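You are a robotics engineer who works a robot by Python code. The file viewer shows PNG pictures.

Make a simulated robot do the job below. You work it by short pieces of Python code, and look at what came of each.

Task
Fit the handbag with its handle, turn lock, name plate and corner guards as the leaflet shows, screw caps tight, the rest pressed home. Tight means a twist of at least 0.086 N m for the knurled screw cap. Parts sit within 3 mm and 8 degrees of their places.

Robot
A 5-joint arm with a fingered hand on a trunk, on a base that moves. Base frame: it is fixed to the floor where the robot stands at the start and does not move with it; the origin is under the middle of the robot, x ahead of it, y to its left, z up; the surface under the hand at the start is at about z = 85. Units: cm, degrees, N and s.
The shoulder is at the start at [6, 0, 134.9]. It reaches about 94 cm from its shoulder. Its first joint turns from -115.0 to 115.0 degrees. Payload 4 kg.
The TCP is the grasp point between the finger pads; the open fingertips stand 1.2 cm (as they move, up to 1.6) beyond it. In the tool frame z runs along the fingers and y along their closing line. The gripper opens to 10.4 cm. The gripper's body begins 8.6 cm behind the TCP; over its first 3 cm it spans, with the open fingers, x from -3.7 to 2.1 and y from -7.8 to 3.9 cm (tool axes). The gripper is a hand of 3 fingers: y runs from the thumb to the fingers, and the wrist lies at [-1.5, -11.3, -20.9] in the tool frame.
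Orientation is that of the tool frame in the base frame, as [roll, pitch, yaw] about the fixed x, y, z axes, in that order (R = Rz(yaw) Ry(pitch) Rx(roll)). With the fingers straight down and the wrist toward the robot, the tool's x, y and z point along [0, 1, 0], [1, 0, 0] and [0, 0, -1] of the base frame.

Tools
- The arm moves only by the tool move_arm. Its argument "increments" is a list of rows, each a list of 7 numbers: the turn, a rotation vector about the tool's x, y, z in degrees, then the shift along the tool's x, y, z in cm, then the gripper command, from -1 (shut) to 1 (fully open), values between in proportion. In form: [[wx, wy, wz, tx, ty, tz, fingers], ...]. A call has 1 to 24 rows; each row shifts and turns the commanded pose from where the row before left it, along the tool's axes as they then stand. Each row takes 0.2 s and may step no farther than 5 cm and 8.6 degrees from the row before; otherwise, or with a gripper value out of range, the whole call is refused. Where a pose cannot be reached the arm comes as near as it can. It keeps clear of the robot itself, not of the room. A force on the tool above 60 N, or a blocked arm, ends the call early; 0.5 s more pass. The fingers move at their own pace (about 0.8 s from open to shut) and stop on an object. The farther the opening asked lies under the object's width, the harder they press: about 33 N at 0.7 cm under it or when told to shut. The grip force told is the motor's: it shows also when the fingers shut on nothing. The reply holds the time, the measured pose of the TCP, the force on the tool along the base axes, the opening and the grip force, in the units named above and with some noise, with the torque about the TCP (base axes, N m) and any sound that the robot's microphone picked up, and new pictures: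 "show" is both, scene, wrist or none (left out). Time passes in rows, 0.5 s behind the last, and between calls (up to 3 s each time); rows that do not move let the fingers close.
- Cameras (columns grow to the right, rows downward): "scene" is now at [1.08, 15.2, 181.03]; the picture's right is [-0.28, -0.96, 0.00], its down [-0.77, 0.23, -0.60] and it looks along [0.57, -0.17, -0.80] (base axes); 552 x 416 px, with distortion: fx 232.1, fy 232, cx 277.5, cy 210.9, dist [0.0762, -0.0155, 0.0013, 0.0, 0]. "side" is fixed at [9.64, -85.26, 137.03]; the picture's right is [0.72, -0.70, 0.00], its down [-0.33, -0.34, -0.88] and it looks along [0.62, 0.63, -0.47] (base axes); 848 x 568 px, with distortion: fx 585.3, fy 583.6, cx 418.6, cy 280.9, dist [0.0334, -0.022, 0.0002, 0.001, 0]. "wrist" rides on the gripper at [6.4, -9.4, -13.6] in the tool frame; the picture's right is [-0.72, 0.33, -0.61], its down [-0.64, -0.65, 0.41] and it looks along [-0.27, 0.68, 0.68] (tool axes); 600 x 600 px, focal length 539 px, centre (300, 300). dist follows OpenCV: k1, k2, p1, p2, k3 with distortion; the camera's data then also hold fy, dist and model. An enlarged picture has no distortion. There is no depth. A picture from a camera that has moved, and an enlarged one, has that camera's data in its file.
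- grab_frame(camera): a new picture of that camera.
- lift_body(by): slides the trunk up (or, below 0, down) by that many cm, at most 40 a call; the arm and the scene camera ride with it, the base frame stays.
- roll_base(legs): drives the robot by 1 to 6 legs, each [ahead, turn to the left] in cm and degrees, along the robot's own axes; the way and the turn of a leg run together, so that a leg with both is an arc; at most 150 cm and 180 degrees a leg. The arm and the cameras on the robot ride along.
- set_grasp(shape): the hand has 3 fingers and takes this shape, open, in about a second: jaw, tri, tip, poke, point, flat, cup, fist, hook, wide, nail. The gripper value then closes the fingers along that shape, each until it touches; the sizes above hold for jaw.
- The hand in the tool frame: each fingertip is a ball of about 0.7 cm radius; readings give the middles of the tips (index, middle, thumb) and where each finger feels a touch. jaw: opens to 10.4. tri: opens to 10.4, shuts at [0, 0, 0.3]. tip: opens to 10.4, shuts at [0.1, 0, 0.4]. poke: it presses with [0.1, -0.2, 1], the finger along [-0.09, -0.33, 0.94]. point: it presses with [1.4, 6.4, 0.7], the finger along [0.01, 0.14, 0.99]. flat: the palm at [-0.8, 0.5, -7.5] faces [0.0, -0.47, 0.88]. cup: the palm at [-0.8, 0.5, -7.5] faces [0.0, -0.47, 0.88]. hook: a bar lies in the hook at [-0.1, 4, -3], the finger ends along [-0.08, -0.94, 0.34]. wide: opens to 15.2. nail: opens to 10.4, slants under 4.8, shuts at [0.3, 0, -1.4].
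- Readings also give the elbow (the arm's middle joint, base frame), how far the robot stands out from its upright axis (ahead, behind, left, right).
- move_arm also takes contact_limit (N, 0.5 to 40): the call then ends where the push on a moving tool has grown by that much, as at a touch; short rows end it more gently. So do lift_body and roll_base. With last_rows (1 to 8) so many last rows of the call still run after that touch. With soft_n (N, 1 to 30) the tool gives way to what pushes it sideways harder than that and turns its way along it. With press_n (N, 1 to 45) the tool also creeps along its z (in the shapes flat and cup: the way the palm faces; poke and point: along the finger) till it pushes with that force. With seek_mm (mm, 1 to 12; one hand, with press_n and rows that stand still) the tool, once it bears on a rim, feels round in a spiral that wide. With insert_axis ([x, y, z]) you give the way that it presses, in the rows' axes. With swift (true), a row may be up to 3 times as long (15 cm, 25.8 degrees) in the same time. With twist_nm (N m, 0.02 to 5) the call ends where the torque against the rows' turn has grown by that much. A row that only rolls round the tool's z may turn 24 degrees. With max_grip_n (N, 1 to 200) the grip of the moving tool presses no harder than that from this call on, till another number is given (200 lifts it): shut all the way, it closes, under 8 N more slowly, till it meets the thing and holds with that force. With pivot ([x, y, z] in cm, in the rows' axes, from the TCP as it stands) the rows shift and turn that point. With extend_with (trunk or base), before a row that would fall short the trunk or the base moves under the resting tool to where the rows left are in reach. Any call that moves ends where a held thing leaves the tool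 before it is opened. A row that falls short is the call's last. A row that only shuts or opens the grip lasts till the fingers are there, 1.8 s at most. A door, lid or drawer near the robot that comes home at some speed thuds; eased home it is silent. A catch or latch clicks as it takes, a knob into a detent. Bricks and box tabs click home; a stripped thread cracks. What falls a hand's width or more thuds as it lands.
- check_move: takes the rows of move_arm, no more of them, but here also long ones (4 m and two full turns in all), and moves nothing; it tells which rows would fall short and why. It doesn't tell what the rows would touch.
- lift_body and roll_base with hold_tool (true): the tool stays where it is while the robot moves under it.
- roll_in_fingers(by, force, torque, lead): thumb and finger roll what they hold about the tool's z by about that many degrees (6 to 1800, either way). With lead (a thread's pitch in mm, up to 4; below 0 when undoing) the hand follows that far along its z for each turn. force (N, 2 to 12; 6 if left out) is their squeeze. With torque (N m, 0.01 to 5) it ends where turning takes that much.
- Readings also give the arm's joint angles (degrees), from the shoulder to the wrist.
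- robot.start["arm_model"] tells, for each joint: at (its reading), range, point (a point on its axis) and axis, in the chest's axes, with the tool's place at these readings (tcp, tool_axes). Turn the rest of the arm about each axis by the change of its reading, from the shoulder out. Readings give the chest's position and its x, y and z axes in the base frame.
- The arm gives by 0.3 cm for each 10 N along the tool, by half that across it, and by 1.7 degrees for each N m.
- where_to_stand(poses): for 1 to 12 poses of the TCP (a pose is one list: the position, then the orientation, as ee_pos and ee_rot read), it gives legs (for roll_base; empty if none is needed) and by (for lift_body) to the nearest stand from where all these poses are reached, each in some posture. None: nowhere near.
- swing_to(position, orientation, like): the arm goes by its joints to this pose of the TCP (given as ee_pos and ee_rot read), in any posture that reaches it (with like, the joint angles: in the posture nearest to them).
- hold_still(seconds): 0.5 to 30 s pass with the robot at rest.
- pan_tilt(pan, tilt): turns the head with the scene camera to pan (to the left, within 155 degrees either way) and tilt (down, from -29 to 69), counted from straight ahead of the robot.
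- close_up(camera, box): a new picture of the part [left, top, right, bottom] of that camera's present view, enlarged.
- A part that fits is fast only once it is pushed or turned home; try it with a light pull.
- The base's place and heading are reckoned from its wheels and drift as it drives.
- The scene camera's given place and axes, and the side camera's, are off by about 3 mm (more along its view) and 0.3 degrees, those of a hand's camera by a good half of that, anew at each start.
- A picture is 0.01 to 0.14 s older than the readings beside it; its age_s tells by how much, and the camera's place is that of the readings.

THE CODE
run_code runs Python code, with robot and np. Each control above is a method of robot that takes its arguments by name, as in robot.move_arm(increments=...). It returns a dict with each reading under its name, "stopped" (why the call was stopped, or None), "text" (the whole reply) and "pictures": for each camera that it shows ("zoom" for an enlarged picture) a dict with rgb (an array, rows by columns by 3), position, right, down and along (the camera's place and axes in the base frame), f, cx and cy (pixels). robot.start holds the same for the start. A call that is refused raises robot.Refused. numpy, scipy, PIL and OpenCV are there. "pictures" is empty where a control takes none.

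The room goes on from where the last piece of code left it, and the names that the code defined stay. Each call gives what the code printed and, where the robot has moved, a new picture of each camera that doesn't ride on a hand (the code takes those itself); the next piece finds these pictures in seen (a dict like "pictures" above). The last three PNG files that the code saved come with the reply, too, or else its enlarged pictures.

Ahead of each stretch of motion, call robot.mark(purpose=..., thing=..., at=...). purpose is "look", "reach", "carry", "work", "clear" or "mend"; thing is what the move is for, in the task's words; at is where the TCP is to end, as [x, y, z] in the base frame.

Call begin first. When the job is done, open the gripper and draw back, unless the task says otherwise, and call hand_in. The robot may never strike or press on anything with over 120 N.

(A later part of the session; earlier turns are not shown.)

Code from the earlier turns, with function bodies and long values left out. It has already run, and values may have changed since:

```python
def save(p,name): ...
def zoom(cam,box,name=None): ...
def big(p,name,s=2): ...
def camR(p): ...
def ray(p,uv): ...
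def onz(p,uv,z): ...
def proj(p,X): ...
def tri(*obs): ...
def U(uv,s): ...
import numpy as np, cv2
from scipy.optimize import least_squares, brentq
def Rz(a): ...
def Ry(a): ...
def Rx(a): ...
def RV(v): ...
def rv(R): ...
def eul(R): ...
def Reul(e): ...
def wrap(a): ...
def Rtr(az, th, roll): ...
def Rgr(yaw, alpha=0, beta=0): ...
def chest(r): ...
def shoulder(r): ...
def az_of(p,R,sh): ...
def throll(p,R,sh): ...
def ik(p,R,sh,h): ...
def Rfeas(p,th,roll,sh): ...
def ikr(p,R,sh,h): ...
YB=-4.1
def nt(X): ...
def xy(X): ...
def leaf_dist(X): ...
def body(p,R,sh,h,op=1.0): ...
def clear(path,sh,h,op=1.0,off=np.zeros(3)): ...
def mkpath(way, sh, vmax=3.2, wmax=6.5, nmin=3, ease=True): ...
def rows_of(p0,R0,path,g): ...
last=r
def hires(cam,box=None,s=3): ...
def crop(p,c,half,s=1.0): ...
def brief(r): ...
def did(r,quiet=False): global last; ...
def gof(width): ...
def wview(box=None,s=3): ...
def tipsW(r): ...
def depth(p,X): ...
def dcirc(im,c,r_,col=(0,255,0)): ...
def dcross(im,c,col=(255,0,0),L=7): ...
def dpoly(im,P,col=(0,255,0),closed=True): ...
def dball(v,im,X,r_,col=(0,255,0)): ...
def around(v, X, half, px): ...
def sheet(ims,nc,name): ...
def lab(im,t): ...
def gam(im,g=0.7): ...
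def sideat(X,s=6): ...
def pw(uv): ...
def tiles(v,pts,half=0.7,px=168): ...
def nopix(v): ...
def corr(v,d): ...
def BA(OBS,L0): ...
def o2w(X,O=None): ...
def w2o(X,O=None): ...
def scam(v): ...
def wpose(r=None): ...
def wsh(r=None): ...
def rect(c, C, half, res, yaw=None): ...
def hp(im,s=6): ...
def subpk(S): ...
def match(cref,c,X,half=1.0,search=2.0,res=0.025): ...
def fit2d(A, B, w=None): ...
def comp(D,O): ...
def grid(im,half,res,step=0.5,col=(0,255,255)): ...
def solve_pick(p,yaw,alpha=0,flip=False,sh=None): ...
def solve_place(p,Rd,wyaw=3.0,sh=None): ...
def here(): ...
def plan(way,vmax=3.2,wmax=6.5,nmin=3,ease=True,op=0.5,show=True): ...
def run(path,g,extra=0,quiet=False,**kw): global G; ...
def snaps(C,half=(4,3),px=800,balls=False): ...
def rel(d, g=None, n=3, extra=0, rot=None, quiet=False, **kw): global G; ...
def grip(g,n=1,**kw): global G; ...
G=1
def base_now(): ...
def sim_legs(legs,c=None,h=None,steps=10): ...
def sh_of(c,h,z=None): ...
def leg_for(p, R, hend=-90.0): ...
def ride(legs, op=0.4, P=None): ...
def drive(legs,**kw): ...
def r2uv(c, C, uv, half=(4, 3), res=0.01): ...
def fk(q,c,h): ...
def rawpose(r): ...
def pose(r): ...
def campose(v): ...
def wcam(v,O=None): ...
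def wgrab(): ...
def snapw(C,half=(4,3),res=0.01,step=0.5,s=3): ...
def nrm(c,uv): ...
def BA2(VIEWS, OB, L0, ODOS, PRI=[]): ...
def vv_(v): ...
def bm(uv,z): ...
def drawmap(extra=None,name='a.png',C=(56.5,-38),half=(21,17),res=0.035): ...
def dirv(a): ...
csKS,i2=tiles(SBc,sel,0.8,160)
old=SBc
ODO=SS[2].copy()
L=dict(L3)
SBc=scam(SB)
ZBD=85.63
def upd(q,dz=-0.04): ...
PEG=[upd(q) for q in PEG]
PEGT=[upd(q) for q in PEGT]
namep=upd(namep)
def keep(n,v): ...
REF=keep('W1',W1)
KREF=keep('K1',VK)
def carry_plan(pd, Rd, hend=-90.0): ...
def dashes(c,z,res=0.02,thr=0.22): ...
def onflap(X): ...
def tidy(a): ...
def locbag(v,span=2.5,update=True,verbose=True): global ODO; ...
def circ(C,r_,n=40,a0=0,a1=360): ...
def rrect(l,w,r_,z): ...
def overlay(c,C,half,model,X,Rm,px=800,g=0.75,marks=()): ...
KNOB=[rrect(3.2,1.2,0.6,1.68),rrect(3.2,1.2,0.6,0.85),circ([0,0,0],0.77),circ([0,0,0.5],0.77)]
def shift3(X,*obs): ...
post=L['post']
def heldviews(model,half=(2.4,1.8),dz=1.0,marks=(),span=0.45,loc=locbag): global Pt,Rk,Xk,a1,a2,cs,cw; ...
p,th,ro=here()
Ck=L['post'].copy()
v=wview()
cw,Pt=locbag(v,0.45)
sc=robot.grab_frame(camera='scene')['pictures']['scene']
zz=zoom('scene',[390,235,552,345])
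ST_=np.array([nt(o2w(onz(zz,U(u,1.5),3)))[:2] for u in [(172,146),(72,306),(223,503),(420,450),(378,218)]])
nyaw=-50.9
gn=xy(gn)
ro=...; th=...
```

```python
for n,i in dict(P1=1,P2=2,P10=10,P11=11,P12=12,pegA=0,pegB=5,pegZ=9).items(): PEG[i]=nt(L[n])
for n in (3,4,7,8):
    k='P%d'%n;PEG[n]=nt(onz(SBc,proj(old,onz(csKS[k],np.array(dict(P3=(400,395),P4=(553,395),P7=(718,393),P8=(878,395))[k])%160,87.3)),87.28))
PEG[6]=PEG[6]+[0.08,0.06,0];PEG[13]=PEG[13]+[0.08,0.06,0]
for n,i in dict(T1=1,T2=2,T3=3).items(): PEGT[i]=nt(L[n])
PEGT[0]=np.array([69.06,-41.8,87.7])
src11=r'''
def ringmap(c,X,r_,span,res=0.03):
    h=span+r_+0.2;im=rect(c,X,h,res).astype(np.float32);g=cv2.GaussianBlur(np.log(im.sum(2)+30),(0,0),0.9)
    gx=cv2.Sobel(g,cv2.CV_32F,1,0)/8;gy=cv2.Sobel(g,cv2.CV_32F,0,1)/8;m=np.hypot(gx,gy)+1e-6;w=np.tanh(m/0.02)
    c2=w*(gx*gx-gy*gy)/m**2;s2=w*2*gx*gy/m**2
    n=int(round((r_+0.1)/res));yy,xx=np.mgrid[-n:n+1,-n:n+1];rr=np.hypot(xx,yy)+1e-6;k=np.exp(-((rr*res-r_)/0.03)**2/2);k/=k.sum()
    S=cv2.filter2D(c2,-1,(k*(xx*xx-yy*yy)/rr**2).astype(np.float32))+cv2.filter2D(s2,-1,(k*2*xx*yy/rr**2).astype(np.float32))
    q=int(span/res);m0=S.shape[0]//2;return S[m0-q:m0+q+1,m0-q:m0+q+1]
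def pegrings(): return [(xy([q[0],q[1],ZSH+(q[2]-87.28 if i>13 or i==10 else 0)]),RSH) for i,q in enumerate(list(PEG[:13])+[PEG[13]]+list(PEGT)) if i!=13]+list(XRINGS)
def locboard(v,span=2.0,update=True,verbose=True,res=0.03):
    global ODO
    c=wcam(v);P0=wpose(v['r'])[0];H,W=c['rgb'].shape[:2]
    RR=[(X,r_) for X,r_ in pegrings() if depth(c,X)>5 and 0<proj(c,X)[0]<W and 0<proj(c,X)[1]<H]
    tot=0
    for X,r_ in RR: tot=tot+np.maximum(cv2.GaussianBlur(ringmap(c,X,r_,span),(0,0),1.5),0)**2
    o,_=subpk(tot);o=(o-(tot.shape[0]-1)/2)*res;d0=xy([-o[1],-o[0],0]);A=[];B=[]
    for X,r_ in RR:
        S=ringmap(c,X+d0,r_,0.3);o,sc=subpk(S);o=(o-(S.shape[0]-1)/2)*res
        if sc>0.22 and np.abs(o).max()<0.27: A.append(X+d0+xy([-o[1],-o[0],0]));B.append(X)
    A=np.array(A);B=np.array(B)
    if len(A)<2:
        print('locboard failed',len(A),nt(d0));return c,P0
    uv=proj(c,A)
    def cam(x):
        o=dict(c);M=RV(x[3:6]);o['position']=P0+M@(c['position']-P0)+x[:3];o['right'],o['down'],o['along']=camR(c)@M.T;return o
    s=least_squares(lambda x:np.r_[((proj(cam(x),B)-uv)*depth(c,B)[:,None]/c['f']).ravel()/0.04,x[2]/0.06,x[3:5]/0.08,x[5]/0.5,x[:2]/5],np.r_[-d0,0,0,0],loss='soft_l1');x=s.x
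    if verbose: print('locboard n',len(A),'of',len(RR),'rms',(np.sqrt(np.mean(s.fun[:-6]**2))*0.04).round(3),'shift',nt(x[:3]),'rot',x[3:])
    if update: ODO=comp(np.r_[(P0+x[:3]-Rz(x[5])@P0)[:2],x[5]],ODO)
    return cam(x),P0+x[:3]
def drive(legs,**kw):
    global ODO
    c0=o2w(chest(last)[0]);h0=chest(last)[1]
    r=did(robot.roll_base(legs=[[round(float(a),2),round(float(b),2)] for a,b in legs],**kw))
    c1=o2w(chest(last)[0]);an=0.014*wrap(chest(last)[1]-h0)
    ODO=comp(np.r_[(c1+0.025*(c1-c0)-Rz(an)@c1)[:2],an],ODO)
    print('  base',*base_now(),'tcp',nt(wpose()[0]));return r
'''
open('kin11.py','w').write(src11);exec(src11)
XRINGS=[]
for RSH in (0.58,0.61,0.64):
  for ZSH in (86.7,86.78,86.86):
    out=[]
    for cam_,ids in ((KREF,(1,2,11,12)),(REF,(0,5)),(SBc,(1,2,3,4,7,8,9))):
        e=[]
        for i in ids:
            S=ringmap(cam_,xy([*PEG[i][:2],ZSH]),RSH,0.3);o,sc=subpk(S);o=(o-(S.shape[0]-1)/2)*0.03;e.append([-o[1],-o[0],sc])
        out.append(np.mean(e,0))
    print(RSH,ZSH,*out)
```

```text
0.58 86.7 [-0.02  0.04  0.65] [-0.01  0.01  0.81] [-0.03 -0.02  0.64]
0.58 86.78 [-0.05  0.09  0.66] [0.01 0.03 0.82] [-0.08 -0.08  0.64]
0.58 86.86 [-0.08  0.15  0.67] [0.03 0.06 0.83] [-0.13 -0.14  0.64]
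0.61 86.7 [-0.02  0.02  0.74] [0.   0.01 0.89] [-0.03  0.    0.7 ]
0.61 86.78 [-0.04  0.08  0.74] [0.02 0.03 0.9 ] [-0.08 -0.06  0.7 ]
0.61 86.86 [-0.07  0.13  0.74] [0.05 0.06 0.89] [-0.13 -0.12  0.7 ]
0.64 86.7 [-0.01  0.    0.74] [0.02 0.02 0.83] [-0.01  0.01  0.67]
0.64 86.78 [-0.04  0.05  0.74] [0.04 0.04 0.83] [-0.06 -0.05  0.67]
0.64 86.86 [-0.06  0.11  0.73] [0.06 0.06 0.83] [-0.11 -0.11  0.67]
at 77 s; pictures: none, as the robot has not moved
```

```python
ZSH,RSH=86.68,0.62
def pf(u,v,z): return xy(np.r_[(namep+dirv(nyaw)*u+dirv(nyaw+90)*v)[:2],z])
robot.mark(purpose='reach',thing='name plate',at=[39.5,-52.5,87.1])
c0,h0=base_now();legs=[[c0[1]+43.5,-90-h0]];ride(legs)
drive(legs)
cyaw=-171
T0=pf(2.15,2.2,0)+xy(dirv(cyaw))*5.9;T0[2]=87.1
R,th,ro,b=solve_pick(T0,YB+cyaw);print(nt(T0),th,ro,b)
p,th0,ro0=here()
path=plan([(xy([58,-38,102]),th0*0.3,ro0+(ro-ro0)*0.4),(T0+xy([3,1,10]),th*0.75,ro0+(ro-ro0)*0.88),(T0+[0,0,3.6],th,ro)],vmax=3.2,wmax=7,op=1)
lo=[min((q+M@np.array(f))[2] for f in ([0,5.9,1.2],[0,-5.9,1.3],[6.6,-9.9,-14.2])) for q,M in path];print(np.round(lo,1))
rows=rows_of(*wpose(),path,1);print(robot.check_move(increments=rows[:24])['text'])
```

```text
legs [[30.2, -0.1]] end base [ -0.98 -43.5 ] -90.0 tcp [ 67.59 -26.01 102.21] clear {'fore': 8.2, 'upper': 31.3, 'hand': 7.8, 'cam': 7.9, 'tip': 17.4, 'fing': 13.3}
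t 79.7 pos [66.36, -28.09, 102.1] rot [-179.7, -15.2, 85.3] F [0.5, 0.5, -0.2] M [-0.02, 0.01, 0.01] w 2.83 gf 0.0 stop None
  q [-106.7, 55.5, 0.0, 74.7, 0.0, 10.4, 24.4] base [-2.91, -43.34, -91.9] chest [-2.99, -43.34, 126.05] -91.95 tips [[0.04, 2.09, 0.42], [-0.85, -0.47, -4.64], [-0.02, -2.18, 0.23]] {}
  base [ -1.22 -44.5 ] -89.48522603170173 tcp [ 67.34 -26.31 102.22]
[ 44.31 -49.61  87.1 ] -37.29253811298222 171.6671857048751 5.037790979509067
rows 28 clear {'fore': 22.7, 'upper': 43.5, 'hand': 21.3, 'cam': 15.2, 'tip': 21.6, 'fing': 20.7} qmin [-106.   44.   75.   12.   27.   54.] qmax [-91.5  63.9  90.7  75.2 171.7  59.5]
[100.9 100.6 100.2  99.9  99.5  99.1  98.8  98.5  98.2  97.9  97.7  97.5  97.3  97.1  97.   96.8  96.6  96.4  96.2  96.   95.7  95.5  95.2  94.8
  93.8  92.   90.3  89.4]
every row is in reach
fingertips at the last pose, as now bent (base frame): [[43.4, -50.2, 96.3], [44.9, -49.8, 101.9], [47.4, -48.7, 97.3]]
at 80 s; pictures: scene, side
```

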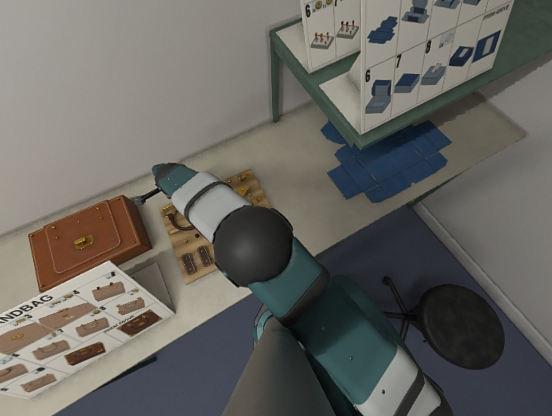

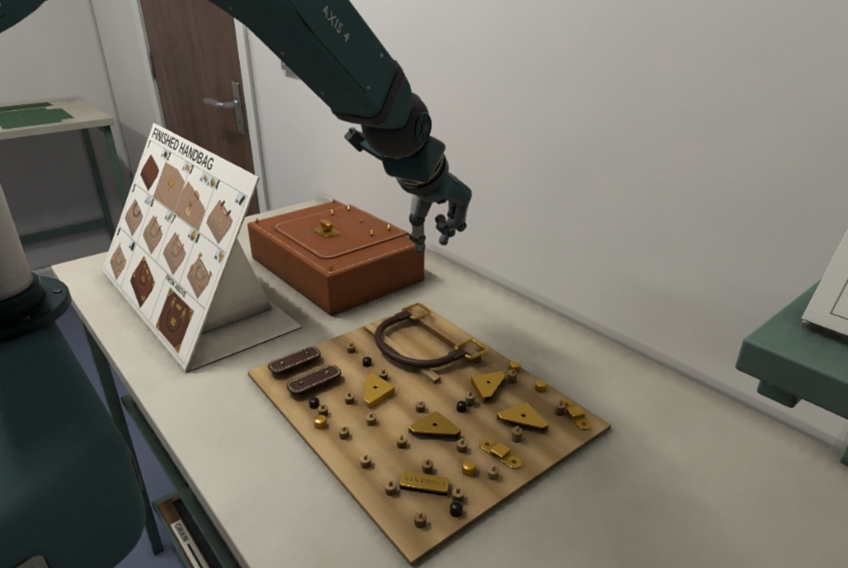

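```python
cyaw=-168.5
T0=pf(2.15,2.2,0)+xy(dirv(cyaw))*5.9;T0[2]=87.1
R,th,ro,b=solve_pick(T0,YB+cyaw);print(nt(T0),th,ro,b)
path=plan([(xy([58,-38,101]),th0*0.3,ro0+(ro-ro0)*0.36),(T0+xy([2.5,1,8.5]),th*0.75,ro0+(ro-ro0)*0.82),(T0+[0,0,3.4],th,ro)],vmax=3.0,wmax=7.5,op=1)
run(path,np.interp(np.arange(len(path)),[0,10],[G,1]))
v=wview();cw,Pt=locboard(v)
Cn=xy(namep)
save(cv2.resize(v['rgb'],(600,600),interpolation=cv2.INTER_AREA),'b.png')
sheet([grid(rect(cw,Cn,(6,4.5),0.015),(6,4.5),0.015,1.0),snaps(Cn+[0,0,2],half=(8,6),balls=True)[1]],2,'a.png')
```

```text
[ 44.36 -49.86  87.1 ] -37.641044861182856 167.7026434590066 7.474156818322194
rows 25 clear {'fore': 22.8, 'upper': 43.6, 'hand': 21.4, 'cam': 15.3, 'tip': 21.6, 'fing': 20.7} qmin [-106.   46.   75.   12.   27.   55.] qmax [-90.2  64.4  89.5  75.7 167.7  59.5]
t 85.8 pos [42.3, -50.62, 90.36] rot [179.7, 7.4, -81.1] F [0.1, 0.5, 0.6] M [-0.03, -0.06, -0.02] w 9.43 gf 0.0 stop None
  q [-91.2, 64.6, 0.0, 77.7, 0.0, 75.5, 167.7] base [-2.91, -43.32, -91.9] chest [-2.83, -43.33, 125.96] -91.95 tips [[-0.02, 5.5, 0.29], [-0.86, -0.2, -4.72], [-0.07, -6.03, 0.12]] {"joints allow a turn about the tool's z of": [0.0, 0.0]}
  nt [ 44.4  -49.83  90.42] err [ 0.05  0.03 -0.08] rot err [-0.04  0.2  -0.03]
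locboard n 4 of 5 rms 0.017 shift [0.23 0.4  0.01] rot [ 0.01 -0.   -0.18]
at 91 s; pictures: scene, side, b.png, a.png
```

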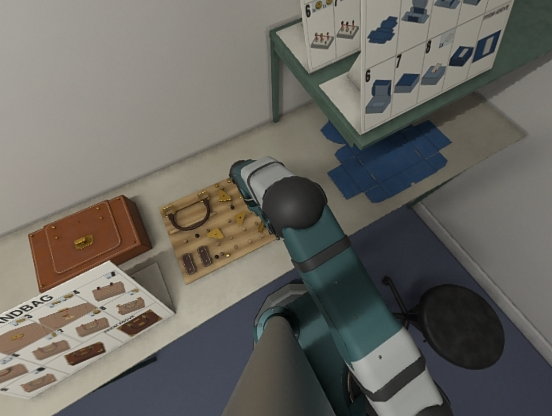

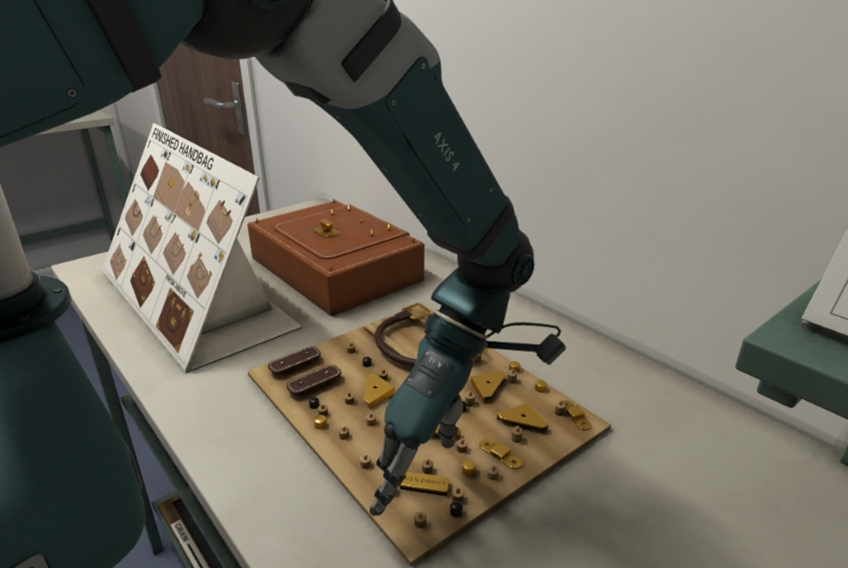

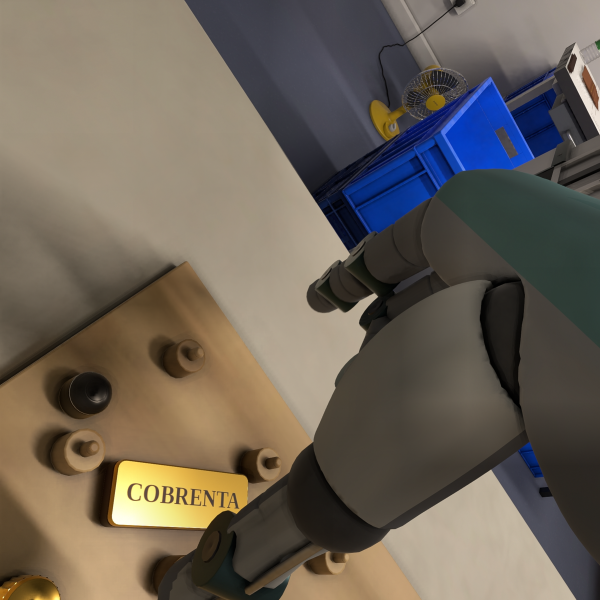

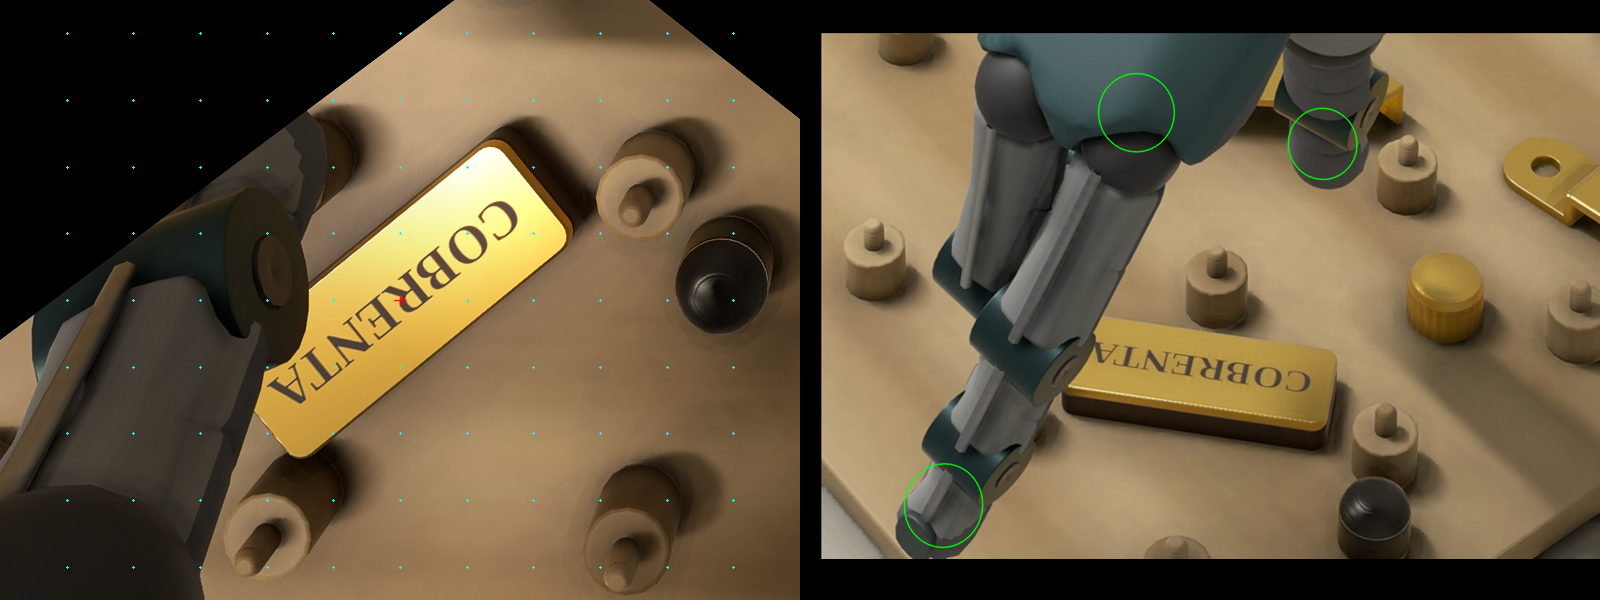

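```python
Rn=wpose()[1];thumb=np.array([-0.03,-6.0,0.15])
def thumb_at(u,v,z):
    T=pf(u,v,0)-Rn@thumb;T[2]=z;R,th,ro,b=solve_pick(T,YB+cyaw);return (T,th,ro)
run(plan([thumb_at(2.15,2.25,88.6),thumb_at(2.15,2.25,86.85)],vmax=0.6,nmin=6,op=1),1,contact_limit=3)
if not last['stopped']:
    robot.mark(purpose='work',thing='name plate',at=thumb_at(2.59,0.06,86.85)[0].round(1).tolist())
    run(plan([thumb_at(2.17,1.7,86.85),thumb_at(2.45,0.9,86.85),thumb_at(2.59,0.06,86.85)],vmax=0.35,nmin=7,op=1),1,contact_limit=4)
v=wview();cw,Pt=locboard(v,0.4)
sheet([grid(rect(cw,Cn,(6,4.5),0.015),(6,4.5),0.015,1.0),grid(rect(scam(sideat(Cn)),Cn,(6,4.5),0.015),(6,4.5),0.015,1.0)],2,'a.png')
```

```text
rows 7 clear {'fore': 34.4, 'upper': 43.0, 'hand': 35.7, 'cam': 42.7, 'tip': 39.3, 'fing': 39.1} qmin [-91.  65.  76.  73. 167.  59.] qmax [-90.6  68.8  77.8  75.5 167.5  59.3]
t 95.0 pos [41.97, -51.13, 86.87] rot [-179.8, 8.0, -80.8] F [-0.4, 1.1, -0.7] M [-0.01, 0.0, 0.01] w 9.48 gf 0.2 stop None
  q [-90.4, 68.9, 0.0, 75.9, 0.0, 72.7, 166.7] base [-2.91, -43.32, -91.9] chest [-2.84, -43.33, 125.96] -91.95 tips [[0.01, 5.55, 0.33], [-0.86, -0.2, -4.72], [-0.07, -6.03, 0.12]] {"joints allow a turn about the tool's z of": [0.0, 0.0]}
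  nt [ 44.33 -49.99  86.89] err [ 0.03 -0.11  0.04] rot err [-0.03 -0.24 -0.12]
rows 8 clear {'fore': 34.7, 'upper': 43.2, 'hand': 36.5, 'cam': 43.6, 'tip': 39.9, 'fing': 39.8} qmin [-90.  67.  76.  71. 164.  58.] qmax [-88.1  68.5  79.4  72.9 166.5  59.2]
t 97.1 pos [40.49, -52.76, 86.78] rot [-179.8, 10.1, -80.7] F [-0.2, -0.1, -0.6] M [-0.02, 0.0, 0.0] w 9.48 gf 0.0 stop None
  q [-88.0, 67.5, 0.0, 79.5, 0.0, 70.8, 163.4] base [-2.91, -43.32, -91.9] chest [-2.85, -43.34, 125.96] -91.95 tips [[0.01, 5.55, 0.33], [-0.86, -0.2, -4.72], [-0.07, -6.03, 0.12]] {"joints allow a turn about the tool's z of": [0.0, 0.0]}
  nt [ 42.92 -51.65  86.82] err [ 0.04 -0.06 -0.03] rot err [ 0.04 -0.3   0.04]
locboard n 2 of 3 rms 0.011 shift [ 0.03  0.06 -0.01] rot [ 0.   -0.   -0.12]
at 102 s; pictures: scene, side, a.png
```

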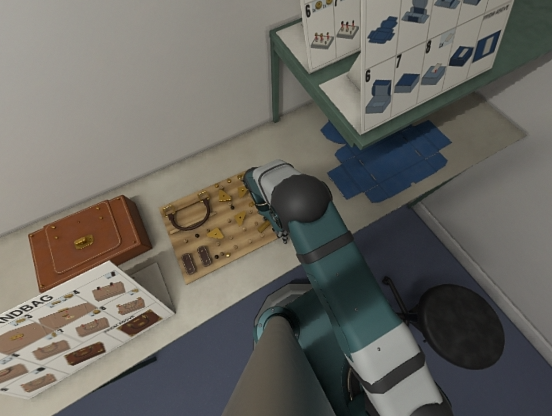

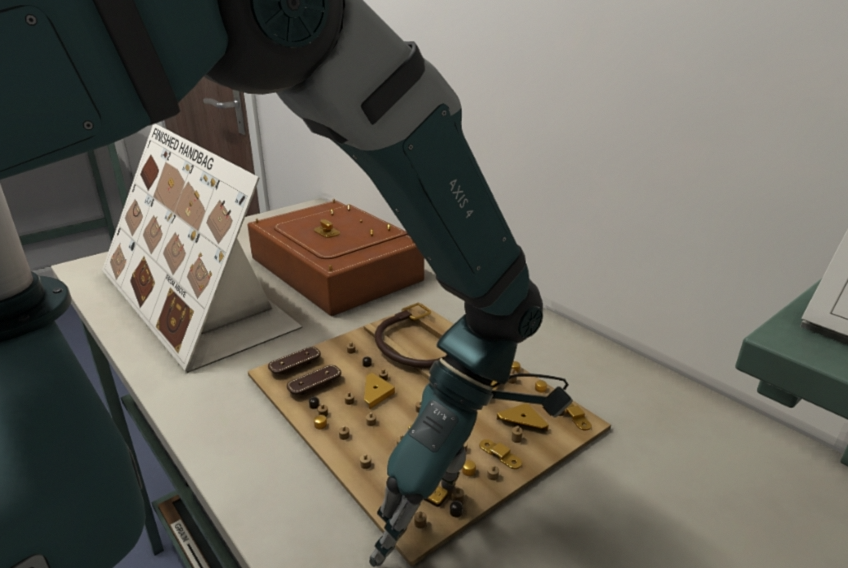

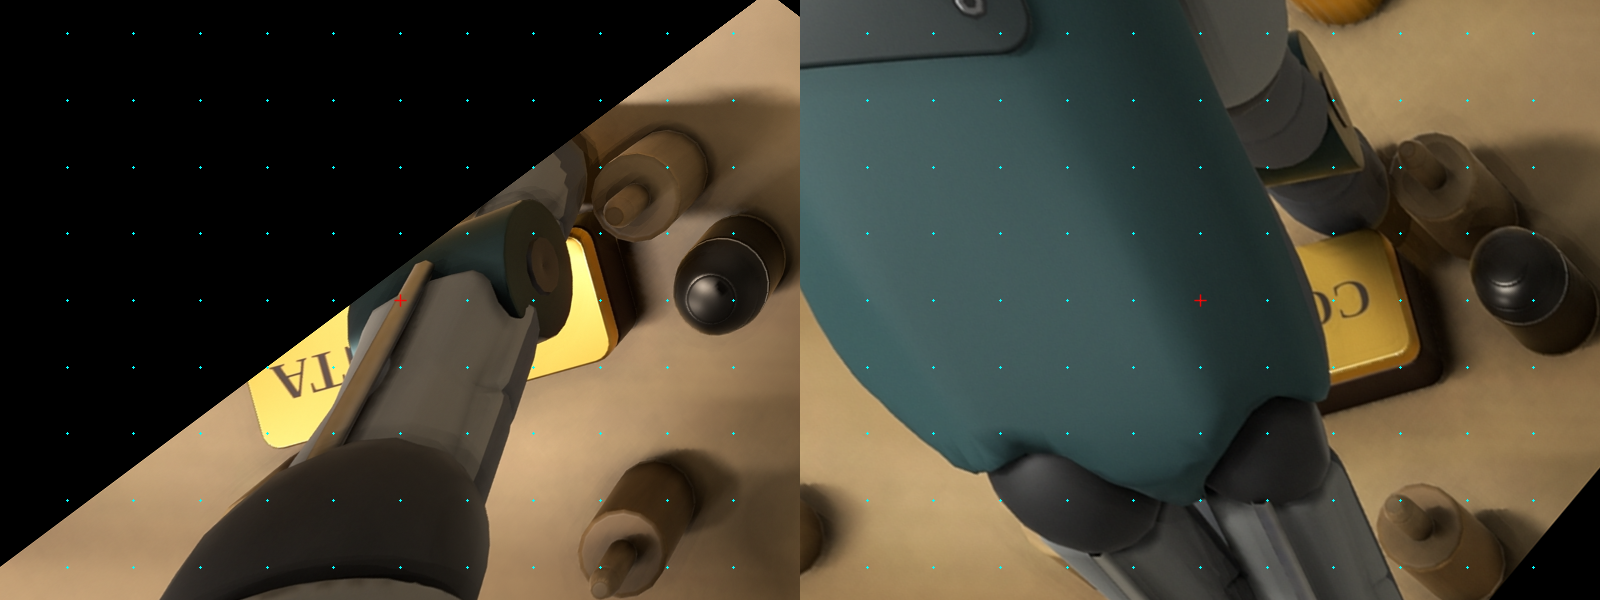

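```python
namep0=namep.copy();namep=np.array([46.58,-48.74,86.38]);nyaw=-75.0;cyaw=nyaw-90
robot.mark(purpose='reach',thing='name plate',at=pf(0,0,87.0).round(1).tolist())
T=pf(0,0,88.7);R,th,ro,b=solve_pick(T,YB+cyaw);print(th,ro,b)
p,th0,ro0=here()
path=plan([(p+xy([0.35,0.3,1.9]),th0,ro0),(T+[0,0,0.35],th,ro),(T,th,ro)],vmax=1.0,nmin=8,op=1)
n=len(path);run(path,np.interp(np.arange(n),[2,n-2],[1,gof(2.85)]),extra=1)
v=wview();cw,Pt=locboard(v,0.4);Cn=xy(namep)
NAME=[rrect(5.6,2.2,0.3,0.72),rrect(5.6,2.2,0.3,0)]
Xk=pf(0,0,ZBD);Rk=Rz(YB+nyaw)
a1,i1=overlay(cw,Cn,(4,3),NAME,Xk,Rk);a2,i2=overlay(scam(sideat(Cn)),Cn,(4,3),NAME,Xk,Rk)
sheet([i1,i2],2,'a.png')
```

```text
-38.180526520933824 163.38750947660185 10.17940976884783
rows 9 clear {'fore': 33.6, 'upper': 42.3, 'hand': 35.5, 'cam': 42.5, 'tip': 39.0, 'fing': 38.8} qmin [-92.  65.  70.  71. 163.  58.] qmax [-88.   69.5  80.4  78.9 163.4  61.1]
t 105.0 pos [44.21, -49.87, 88.69] rot [179.5, 10.1, -77.2] F [0.3, -0.5, 0.8] M [0.03, -0.01, 0.02] w 2.64 gf 0.0 stop None
  q [-91.7, 70.0, 0.0, 69.5, 0.0, 79.0, 163.6] base [-2.91, -43.32, -91.9] chest [-2.85, -43.32, 125.96] -91.95 tips [[0.14, 1.64, 0.39], [-0.94, -0.43, -4.68], [-0.09, -1.91, 0.19]] {"joints allow a turn about the tool's z of": [0.0, 0.0]}
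  nt [ 46.55 -48.6   88.71] err [-0.03  0.14  0.01] rot err [-0.14  0.38 -0.01]
locboard n 4 of 5 rms 0.016 shift [ 0.01 -0.03 -0.03] rot [0.   0.   0.06]
at 105 s; pictures: scene, side, a.png
```

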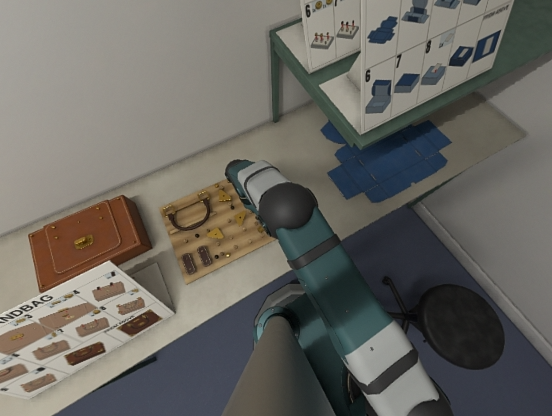

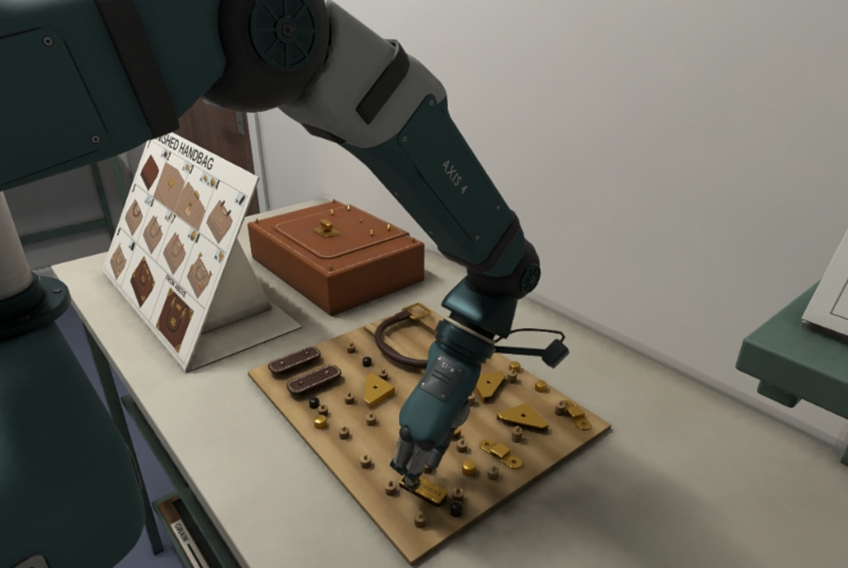

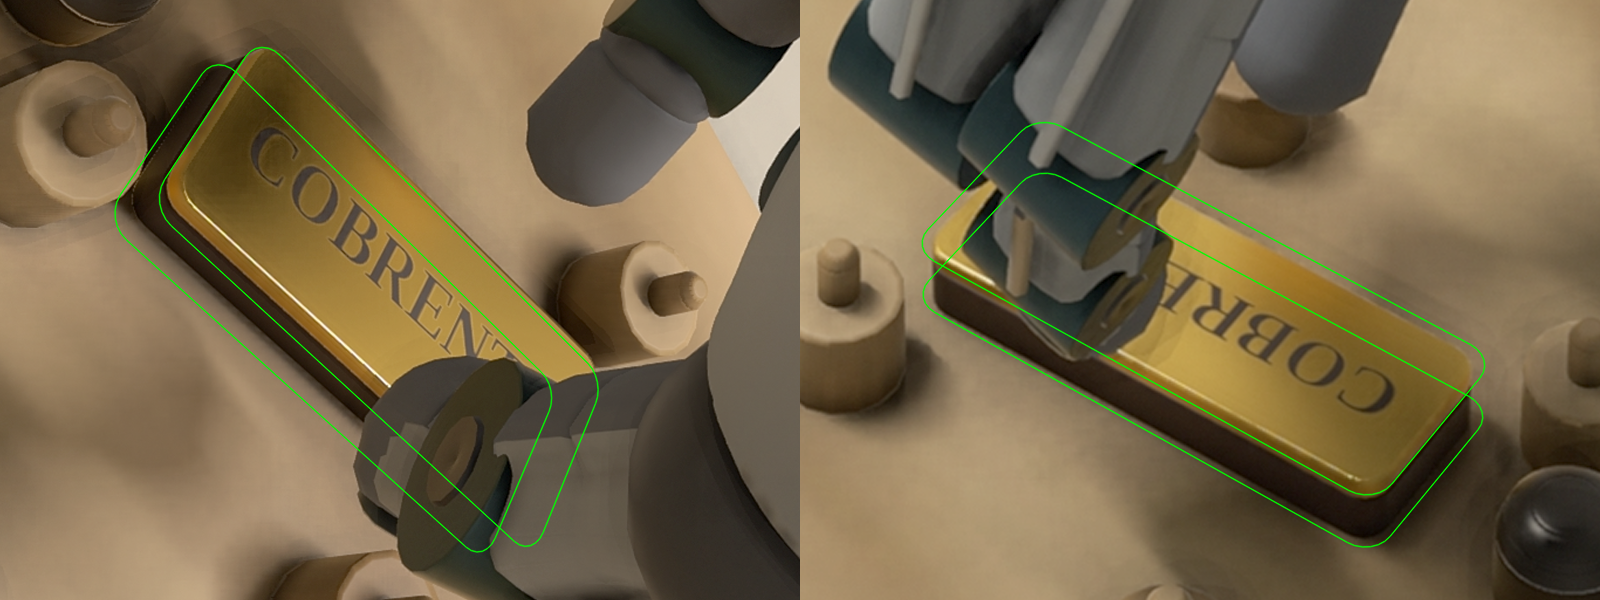

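```python
NAME=[rrect(5.42,2.03,0.3,0.68),rrect(5.38,2.0,0.3,0)]
namep=namep+dirv(nyaw+90)*-0.04
d=nt(pf(0,0.05,0)-Pt)
rel([d[0],d[1],-0.9],g=gof(3.15),n=3,quiet=True)
rel([0,0,-1.2],n=8,contact_limit=2.5)
grip(-1,2,max_grip_n=10)
v=wview();cw,Pt=locboard(v,0.4);Xk=pf(0,0,ZBD)
a1,i1=overlay(cw,Cn,(4,3),NAME,Xk,Rk);a2,i2=overlay(scam(sideat(Cn)),Cn,(4,3),NAME,Xk,Rk)
sheet([i1,i2],2,'a.png')
```

```text
nt [ 46.57 -48.76  87.99] stop None
t 106.8 pos [44.22, -50.07, 87.89] rot [179.8, 10.2, -77.2] F [0.6, -0.9, 0.1] M [0.01, -0.01, 0.02] w 3.21 gf 0.0 stop stopped in row 2: the force on the tool changed by as much as was asked; the commanded pose now lies on the row's line, as far along as the tool got
  q [-91.5, 71.2, 0.0, 68.7, 0.0, 78.5, 163.4] base [-2.91, -43.32, -91.9] chest [-2.85, -43.33, 125.96] -91.95 tips [[0.05, 2.29, 0.39], [-0.94, -0.43, -4.68], [0.02, -2.41, 0.36]] {'touch': [None, None, [-0.52, -2.6, 1.07]], "joints allow a turn about the tool's z of": [0.0, 0.0], 'stopped in row 2': "the force on the tool changed by as much as was asked; the commanded pose now lies on the row's line, as far along as the tool got"}
  nt [ 46.58 -48.81  87.86] stop stopped in row 2: the force on the tool changed by as much as was aske
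t 108.8 pos [44.2, -50.04, 87.9] rot [179.8, 10.2, -77.2] F [2.0, 0.5, 0.5] M [-0.01, 0.01, 0.02] w 0.02 gf 5.0 stop None
  q [-91.5, 71.2, 0.0, 68.8, 0.0, 78.6, 163.4] base [-2.91, -43.32, -91.9] chest [-2.85, -43.32, 125.96] -91.95 tips [[0.22, 0.34, 0.4], [-0.87, -0.27, -4.93], [0.04, -0.84, 0.28]] {'mean force': [-0.22, -0.02, 0.21], "joints allow a turn about the tool's z of": [0.0, 0.0]}
locboard n 4 of 5 rms 0.019 shift [ 0.06  0.01 -0.06] rot [-0.01  0.   -0.09]
at 109 s; pictures: scene, side, a.png
```

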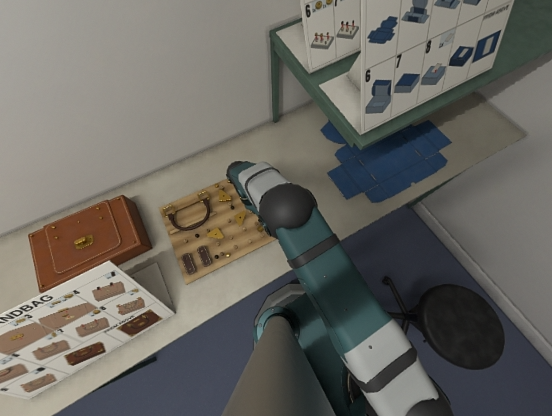

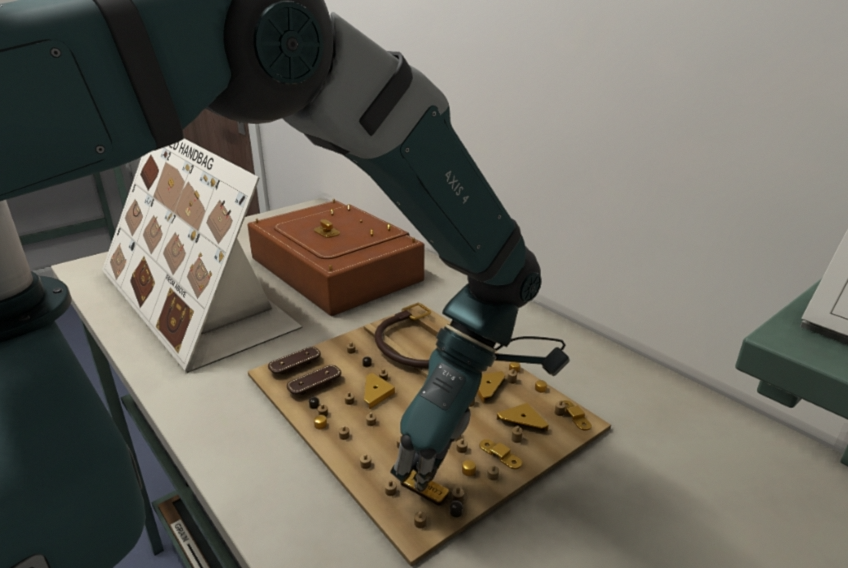

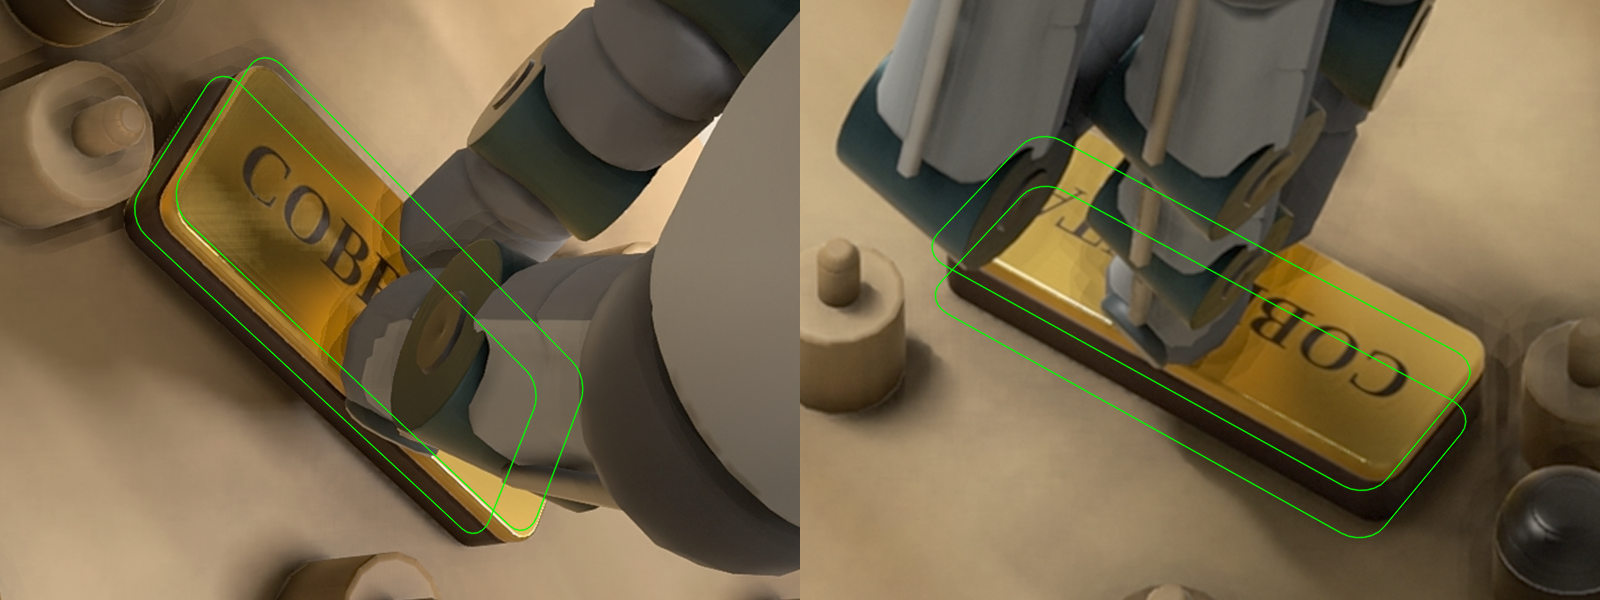

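```python
Xk=shift3(Xk+[0,0,0.68],(a1,(-12,8)),(a2,(17,-17)));namep=nt(Xk);print(namep)
robot.mark(purpose='mend',thing='name plate',at=pf(0.35,0,87.0).round(1).tolist())
d=nt(pf(0.33,0,0)-Pt)
rel([d[0],d[1],0.1],g=gof(2.6),n=3,extra=1)
rel([0,0,-1.3],n=8,contact_limit=2.5)
v=wview();cw,Pt=locboard(v,0.4);Xk=pf(0,0,ZBD)
a1,i1=overlay(cw,Cn,(4,3),NAME,Xk,Rk);a2,i2=overlay(scam(sideat(Cn)),Cn,(4,3),NAME,Xk,Rk)
sheet([i1,i2],2,'a.png')
```

```text
shift [ 0.22 -0.03  0.07] res [0.03 0.03]
[ 46.77 -48.78  86.38]
t 109.9 pos [44.54, -50.32, 87.86] rot [179.7, 10.5, -77.4] F [0.2, 0.3, -0.2] M [0.02, 0.01, 0.01] w 2.51 gf 0.1 stop None
  q [-91.1, 71.6, 0.0, 67.8, 0.0, 79.3, 163.1] base [-2.91, -43.32, -91.9] chest [-2.83, -43.33, 125.96] -91.95 tips [[-0.03, 2.1, 0.45], [-0.86, -0.32, -4.68], [0.02, -2.06, 0.3]] {"joints allow a turn about the tool's z of": [0.0, 0.0]}
  nt [ 46.9  -49.08  87.88] stop None
t 111.9 pos [44.51, -50.33, 87.05] rot [179.7, 10.4, -77.4] F [0.0, -1.4, 1.0] M [0.03, 0.02, 0.03] w 2.59 gf 0.1 stop stopped in row 7: the force on the tool changed by as much as was asked; the commanded pose now lies on the row's line, as far along as the tool got
  q [-91.1, 72.7, 0.0, 67.0, 0.0, 78.9, 163.1] base [-2.91, -43.32, -91.9] chest [-2.86, -43.32, 125.96] -91.95 tips [[0.03, 1.97, 0.43], [-0.86, -0.32, -4.68], [0.02, -2.06, 0.3]] {'touch': [[0.32, 2.21, 1.32], None, None], "joints allow a turn about the tool's z of": [0.0, 0.0], 'stopped in row 7': "the force on the tool changed by as much as was asked; the commanded pose now lies on the row's line, as far along as the tool got"}
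  nt [ 46.89 -49.08  87.07] stop stopped in row 7: the force on the tool changed by as much as was aske
locboard n 4 of 6 rms 0.004 shift [-0.03  0.01 -0.01] rot [-0.   -0.    0.04]
at 112 s; pictures: scene, side, a.png
```

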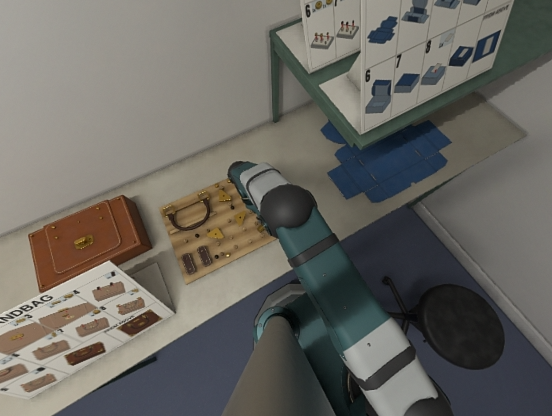

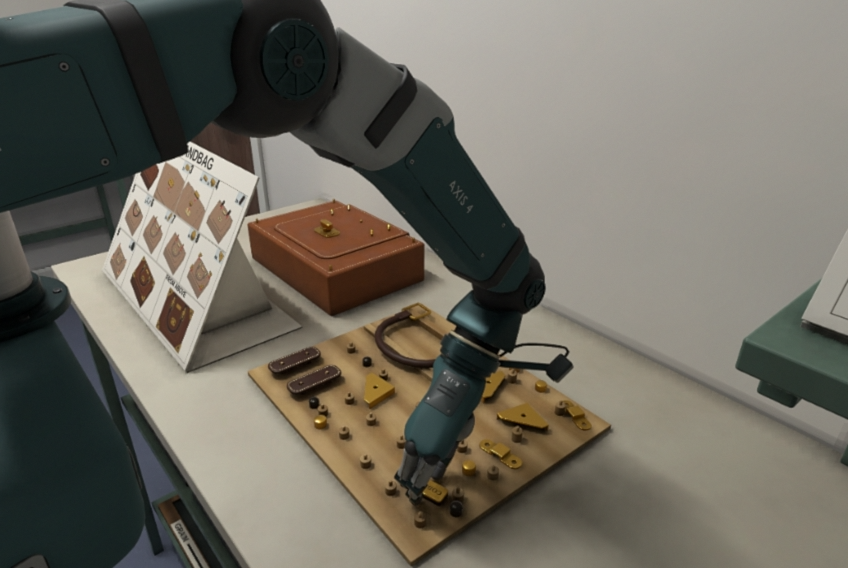

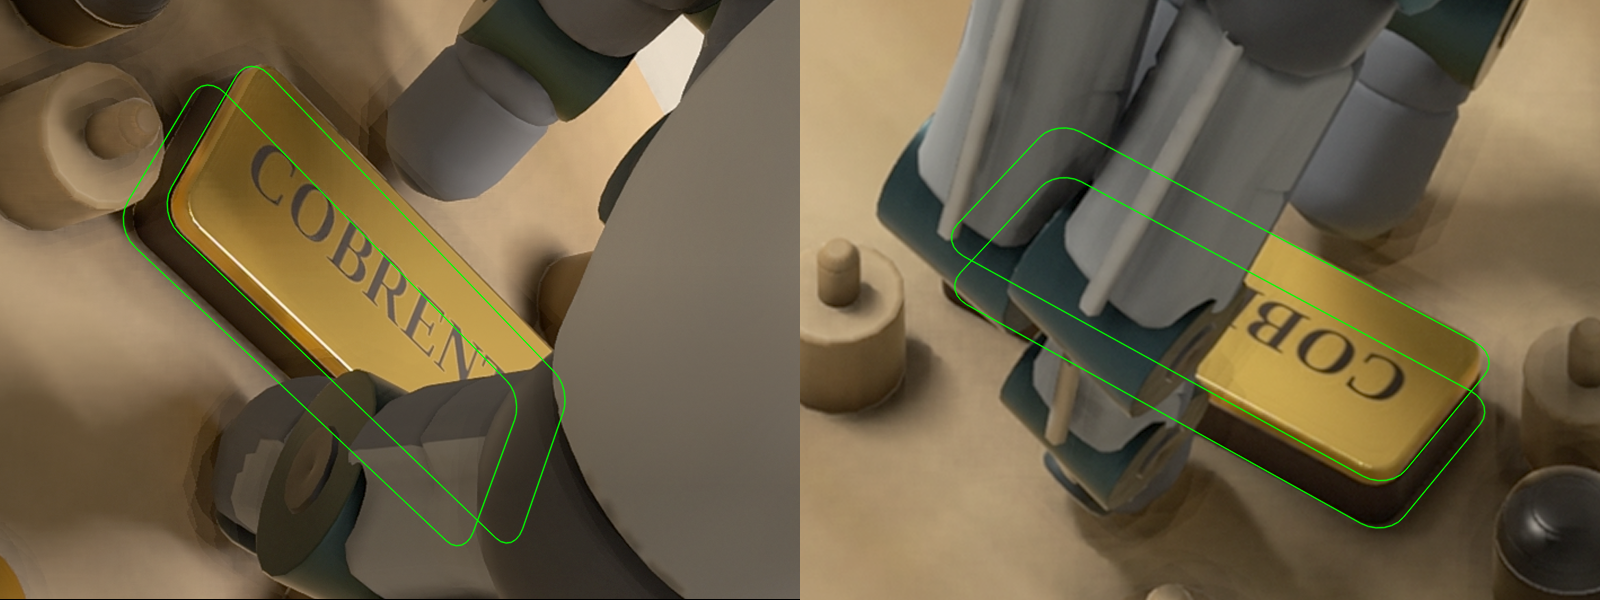

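```python
p,th,ro=here()
R2,th2,ro2,b=solve_pick(p,YB+cyaw,alpha=-1.5)
rel([0,0,-0.2],n=2,rot=(th2,ro2))
grip(-1,2,max_grip_n=8)
v=wview();cw,Pt=locboard(v,0.4)
a1,i1=overlay(cw,Cn,(4,3),NAME,Xk,Rk);a2,i2=overlay(scam(sideat(Cn)),Cn,(4,3),NAME,Xk,Rk)
sheet([i1,i2],2,'a.png')
```

```text
t 112.8 pos [44.56, -50.36, 87.04] rot [178.8, 10.6, -77.7] F [0.5, -1.0, 6.5] M [0.04, -0.13, -0.04] w 2.82 gf 0.0 stop None
  q [-91.1, 73.6, 0.0, 65.4, 0.0, 80.5, 163.0] base [-2.91, -43.32, -91.9] chest [-2.87, -43.32, 125.97] -91.95 tips [[0.03, 1.97, 0.43], [-0.86, -0.32, -4.68], [-0.11, -2.05, 0.34]] {'touch': [None, None, [0.28, -2.42, 1.33]], "joints allow a turn about the tool's z of": [0.0, 0.0]}
  nt [ 46.92 -49.08  87.06] stop None
t 113.7 pos [44.52, -50.36, 87.09] rot [178.7, 10.7, -77.7] F [0.6, -1.0, 6.3] M [-0.03, -0.12, -0.01] w 1.21 gf 7.9 stop None
  q [-91.1, 73.5, 0.0, 65.4, 0.0, 80.6, 163.0] base [-2.91, -43.33, -92.0] chest [-2.99, -43.21, 126.08] -91.95 tips [[0.07, 1.04, 0.54], [-0.86, -0.32, -4.68], [-0.04, -1.97, 0.32]] {'mean force': [0.75, -0.64, 6.81], 'touch': [[0.05, 0.56, 0.54], None, [0.15, -2.02, 1.08]], "joints allow a turn about the tool's z of": [0.0, 0.0]}
locboard n 5 of 6 rms 0.026 shift [ 0.03 -0.06 -0.04] rot [-0.01 -0.    0.04]
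at 114 s; pictures: scene, side, a.png
```

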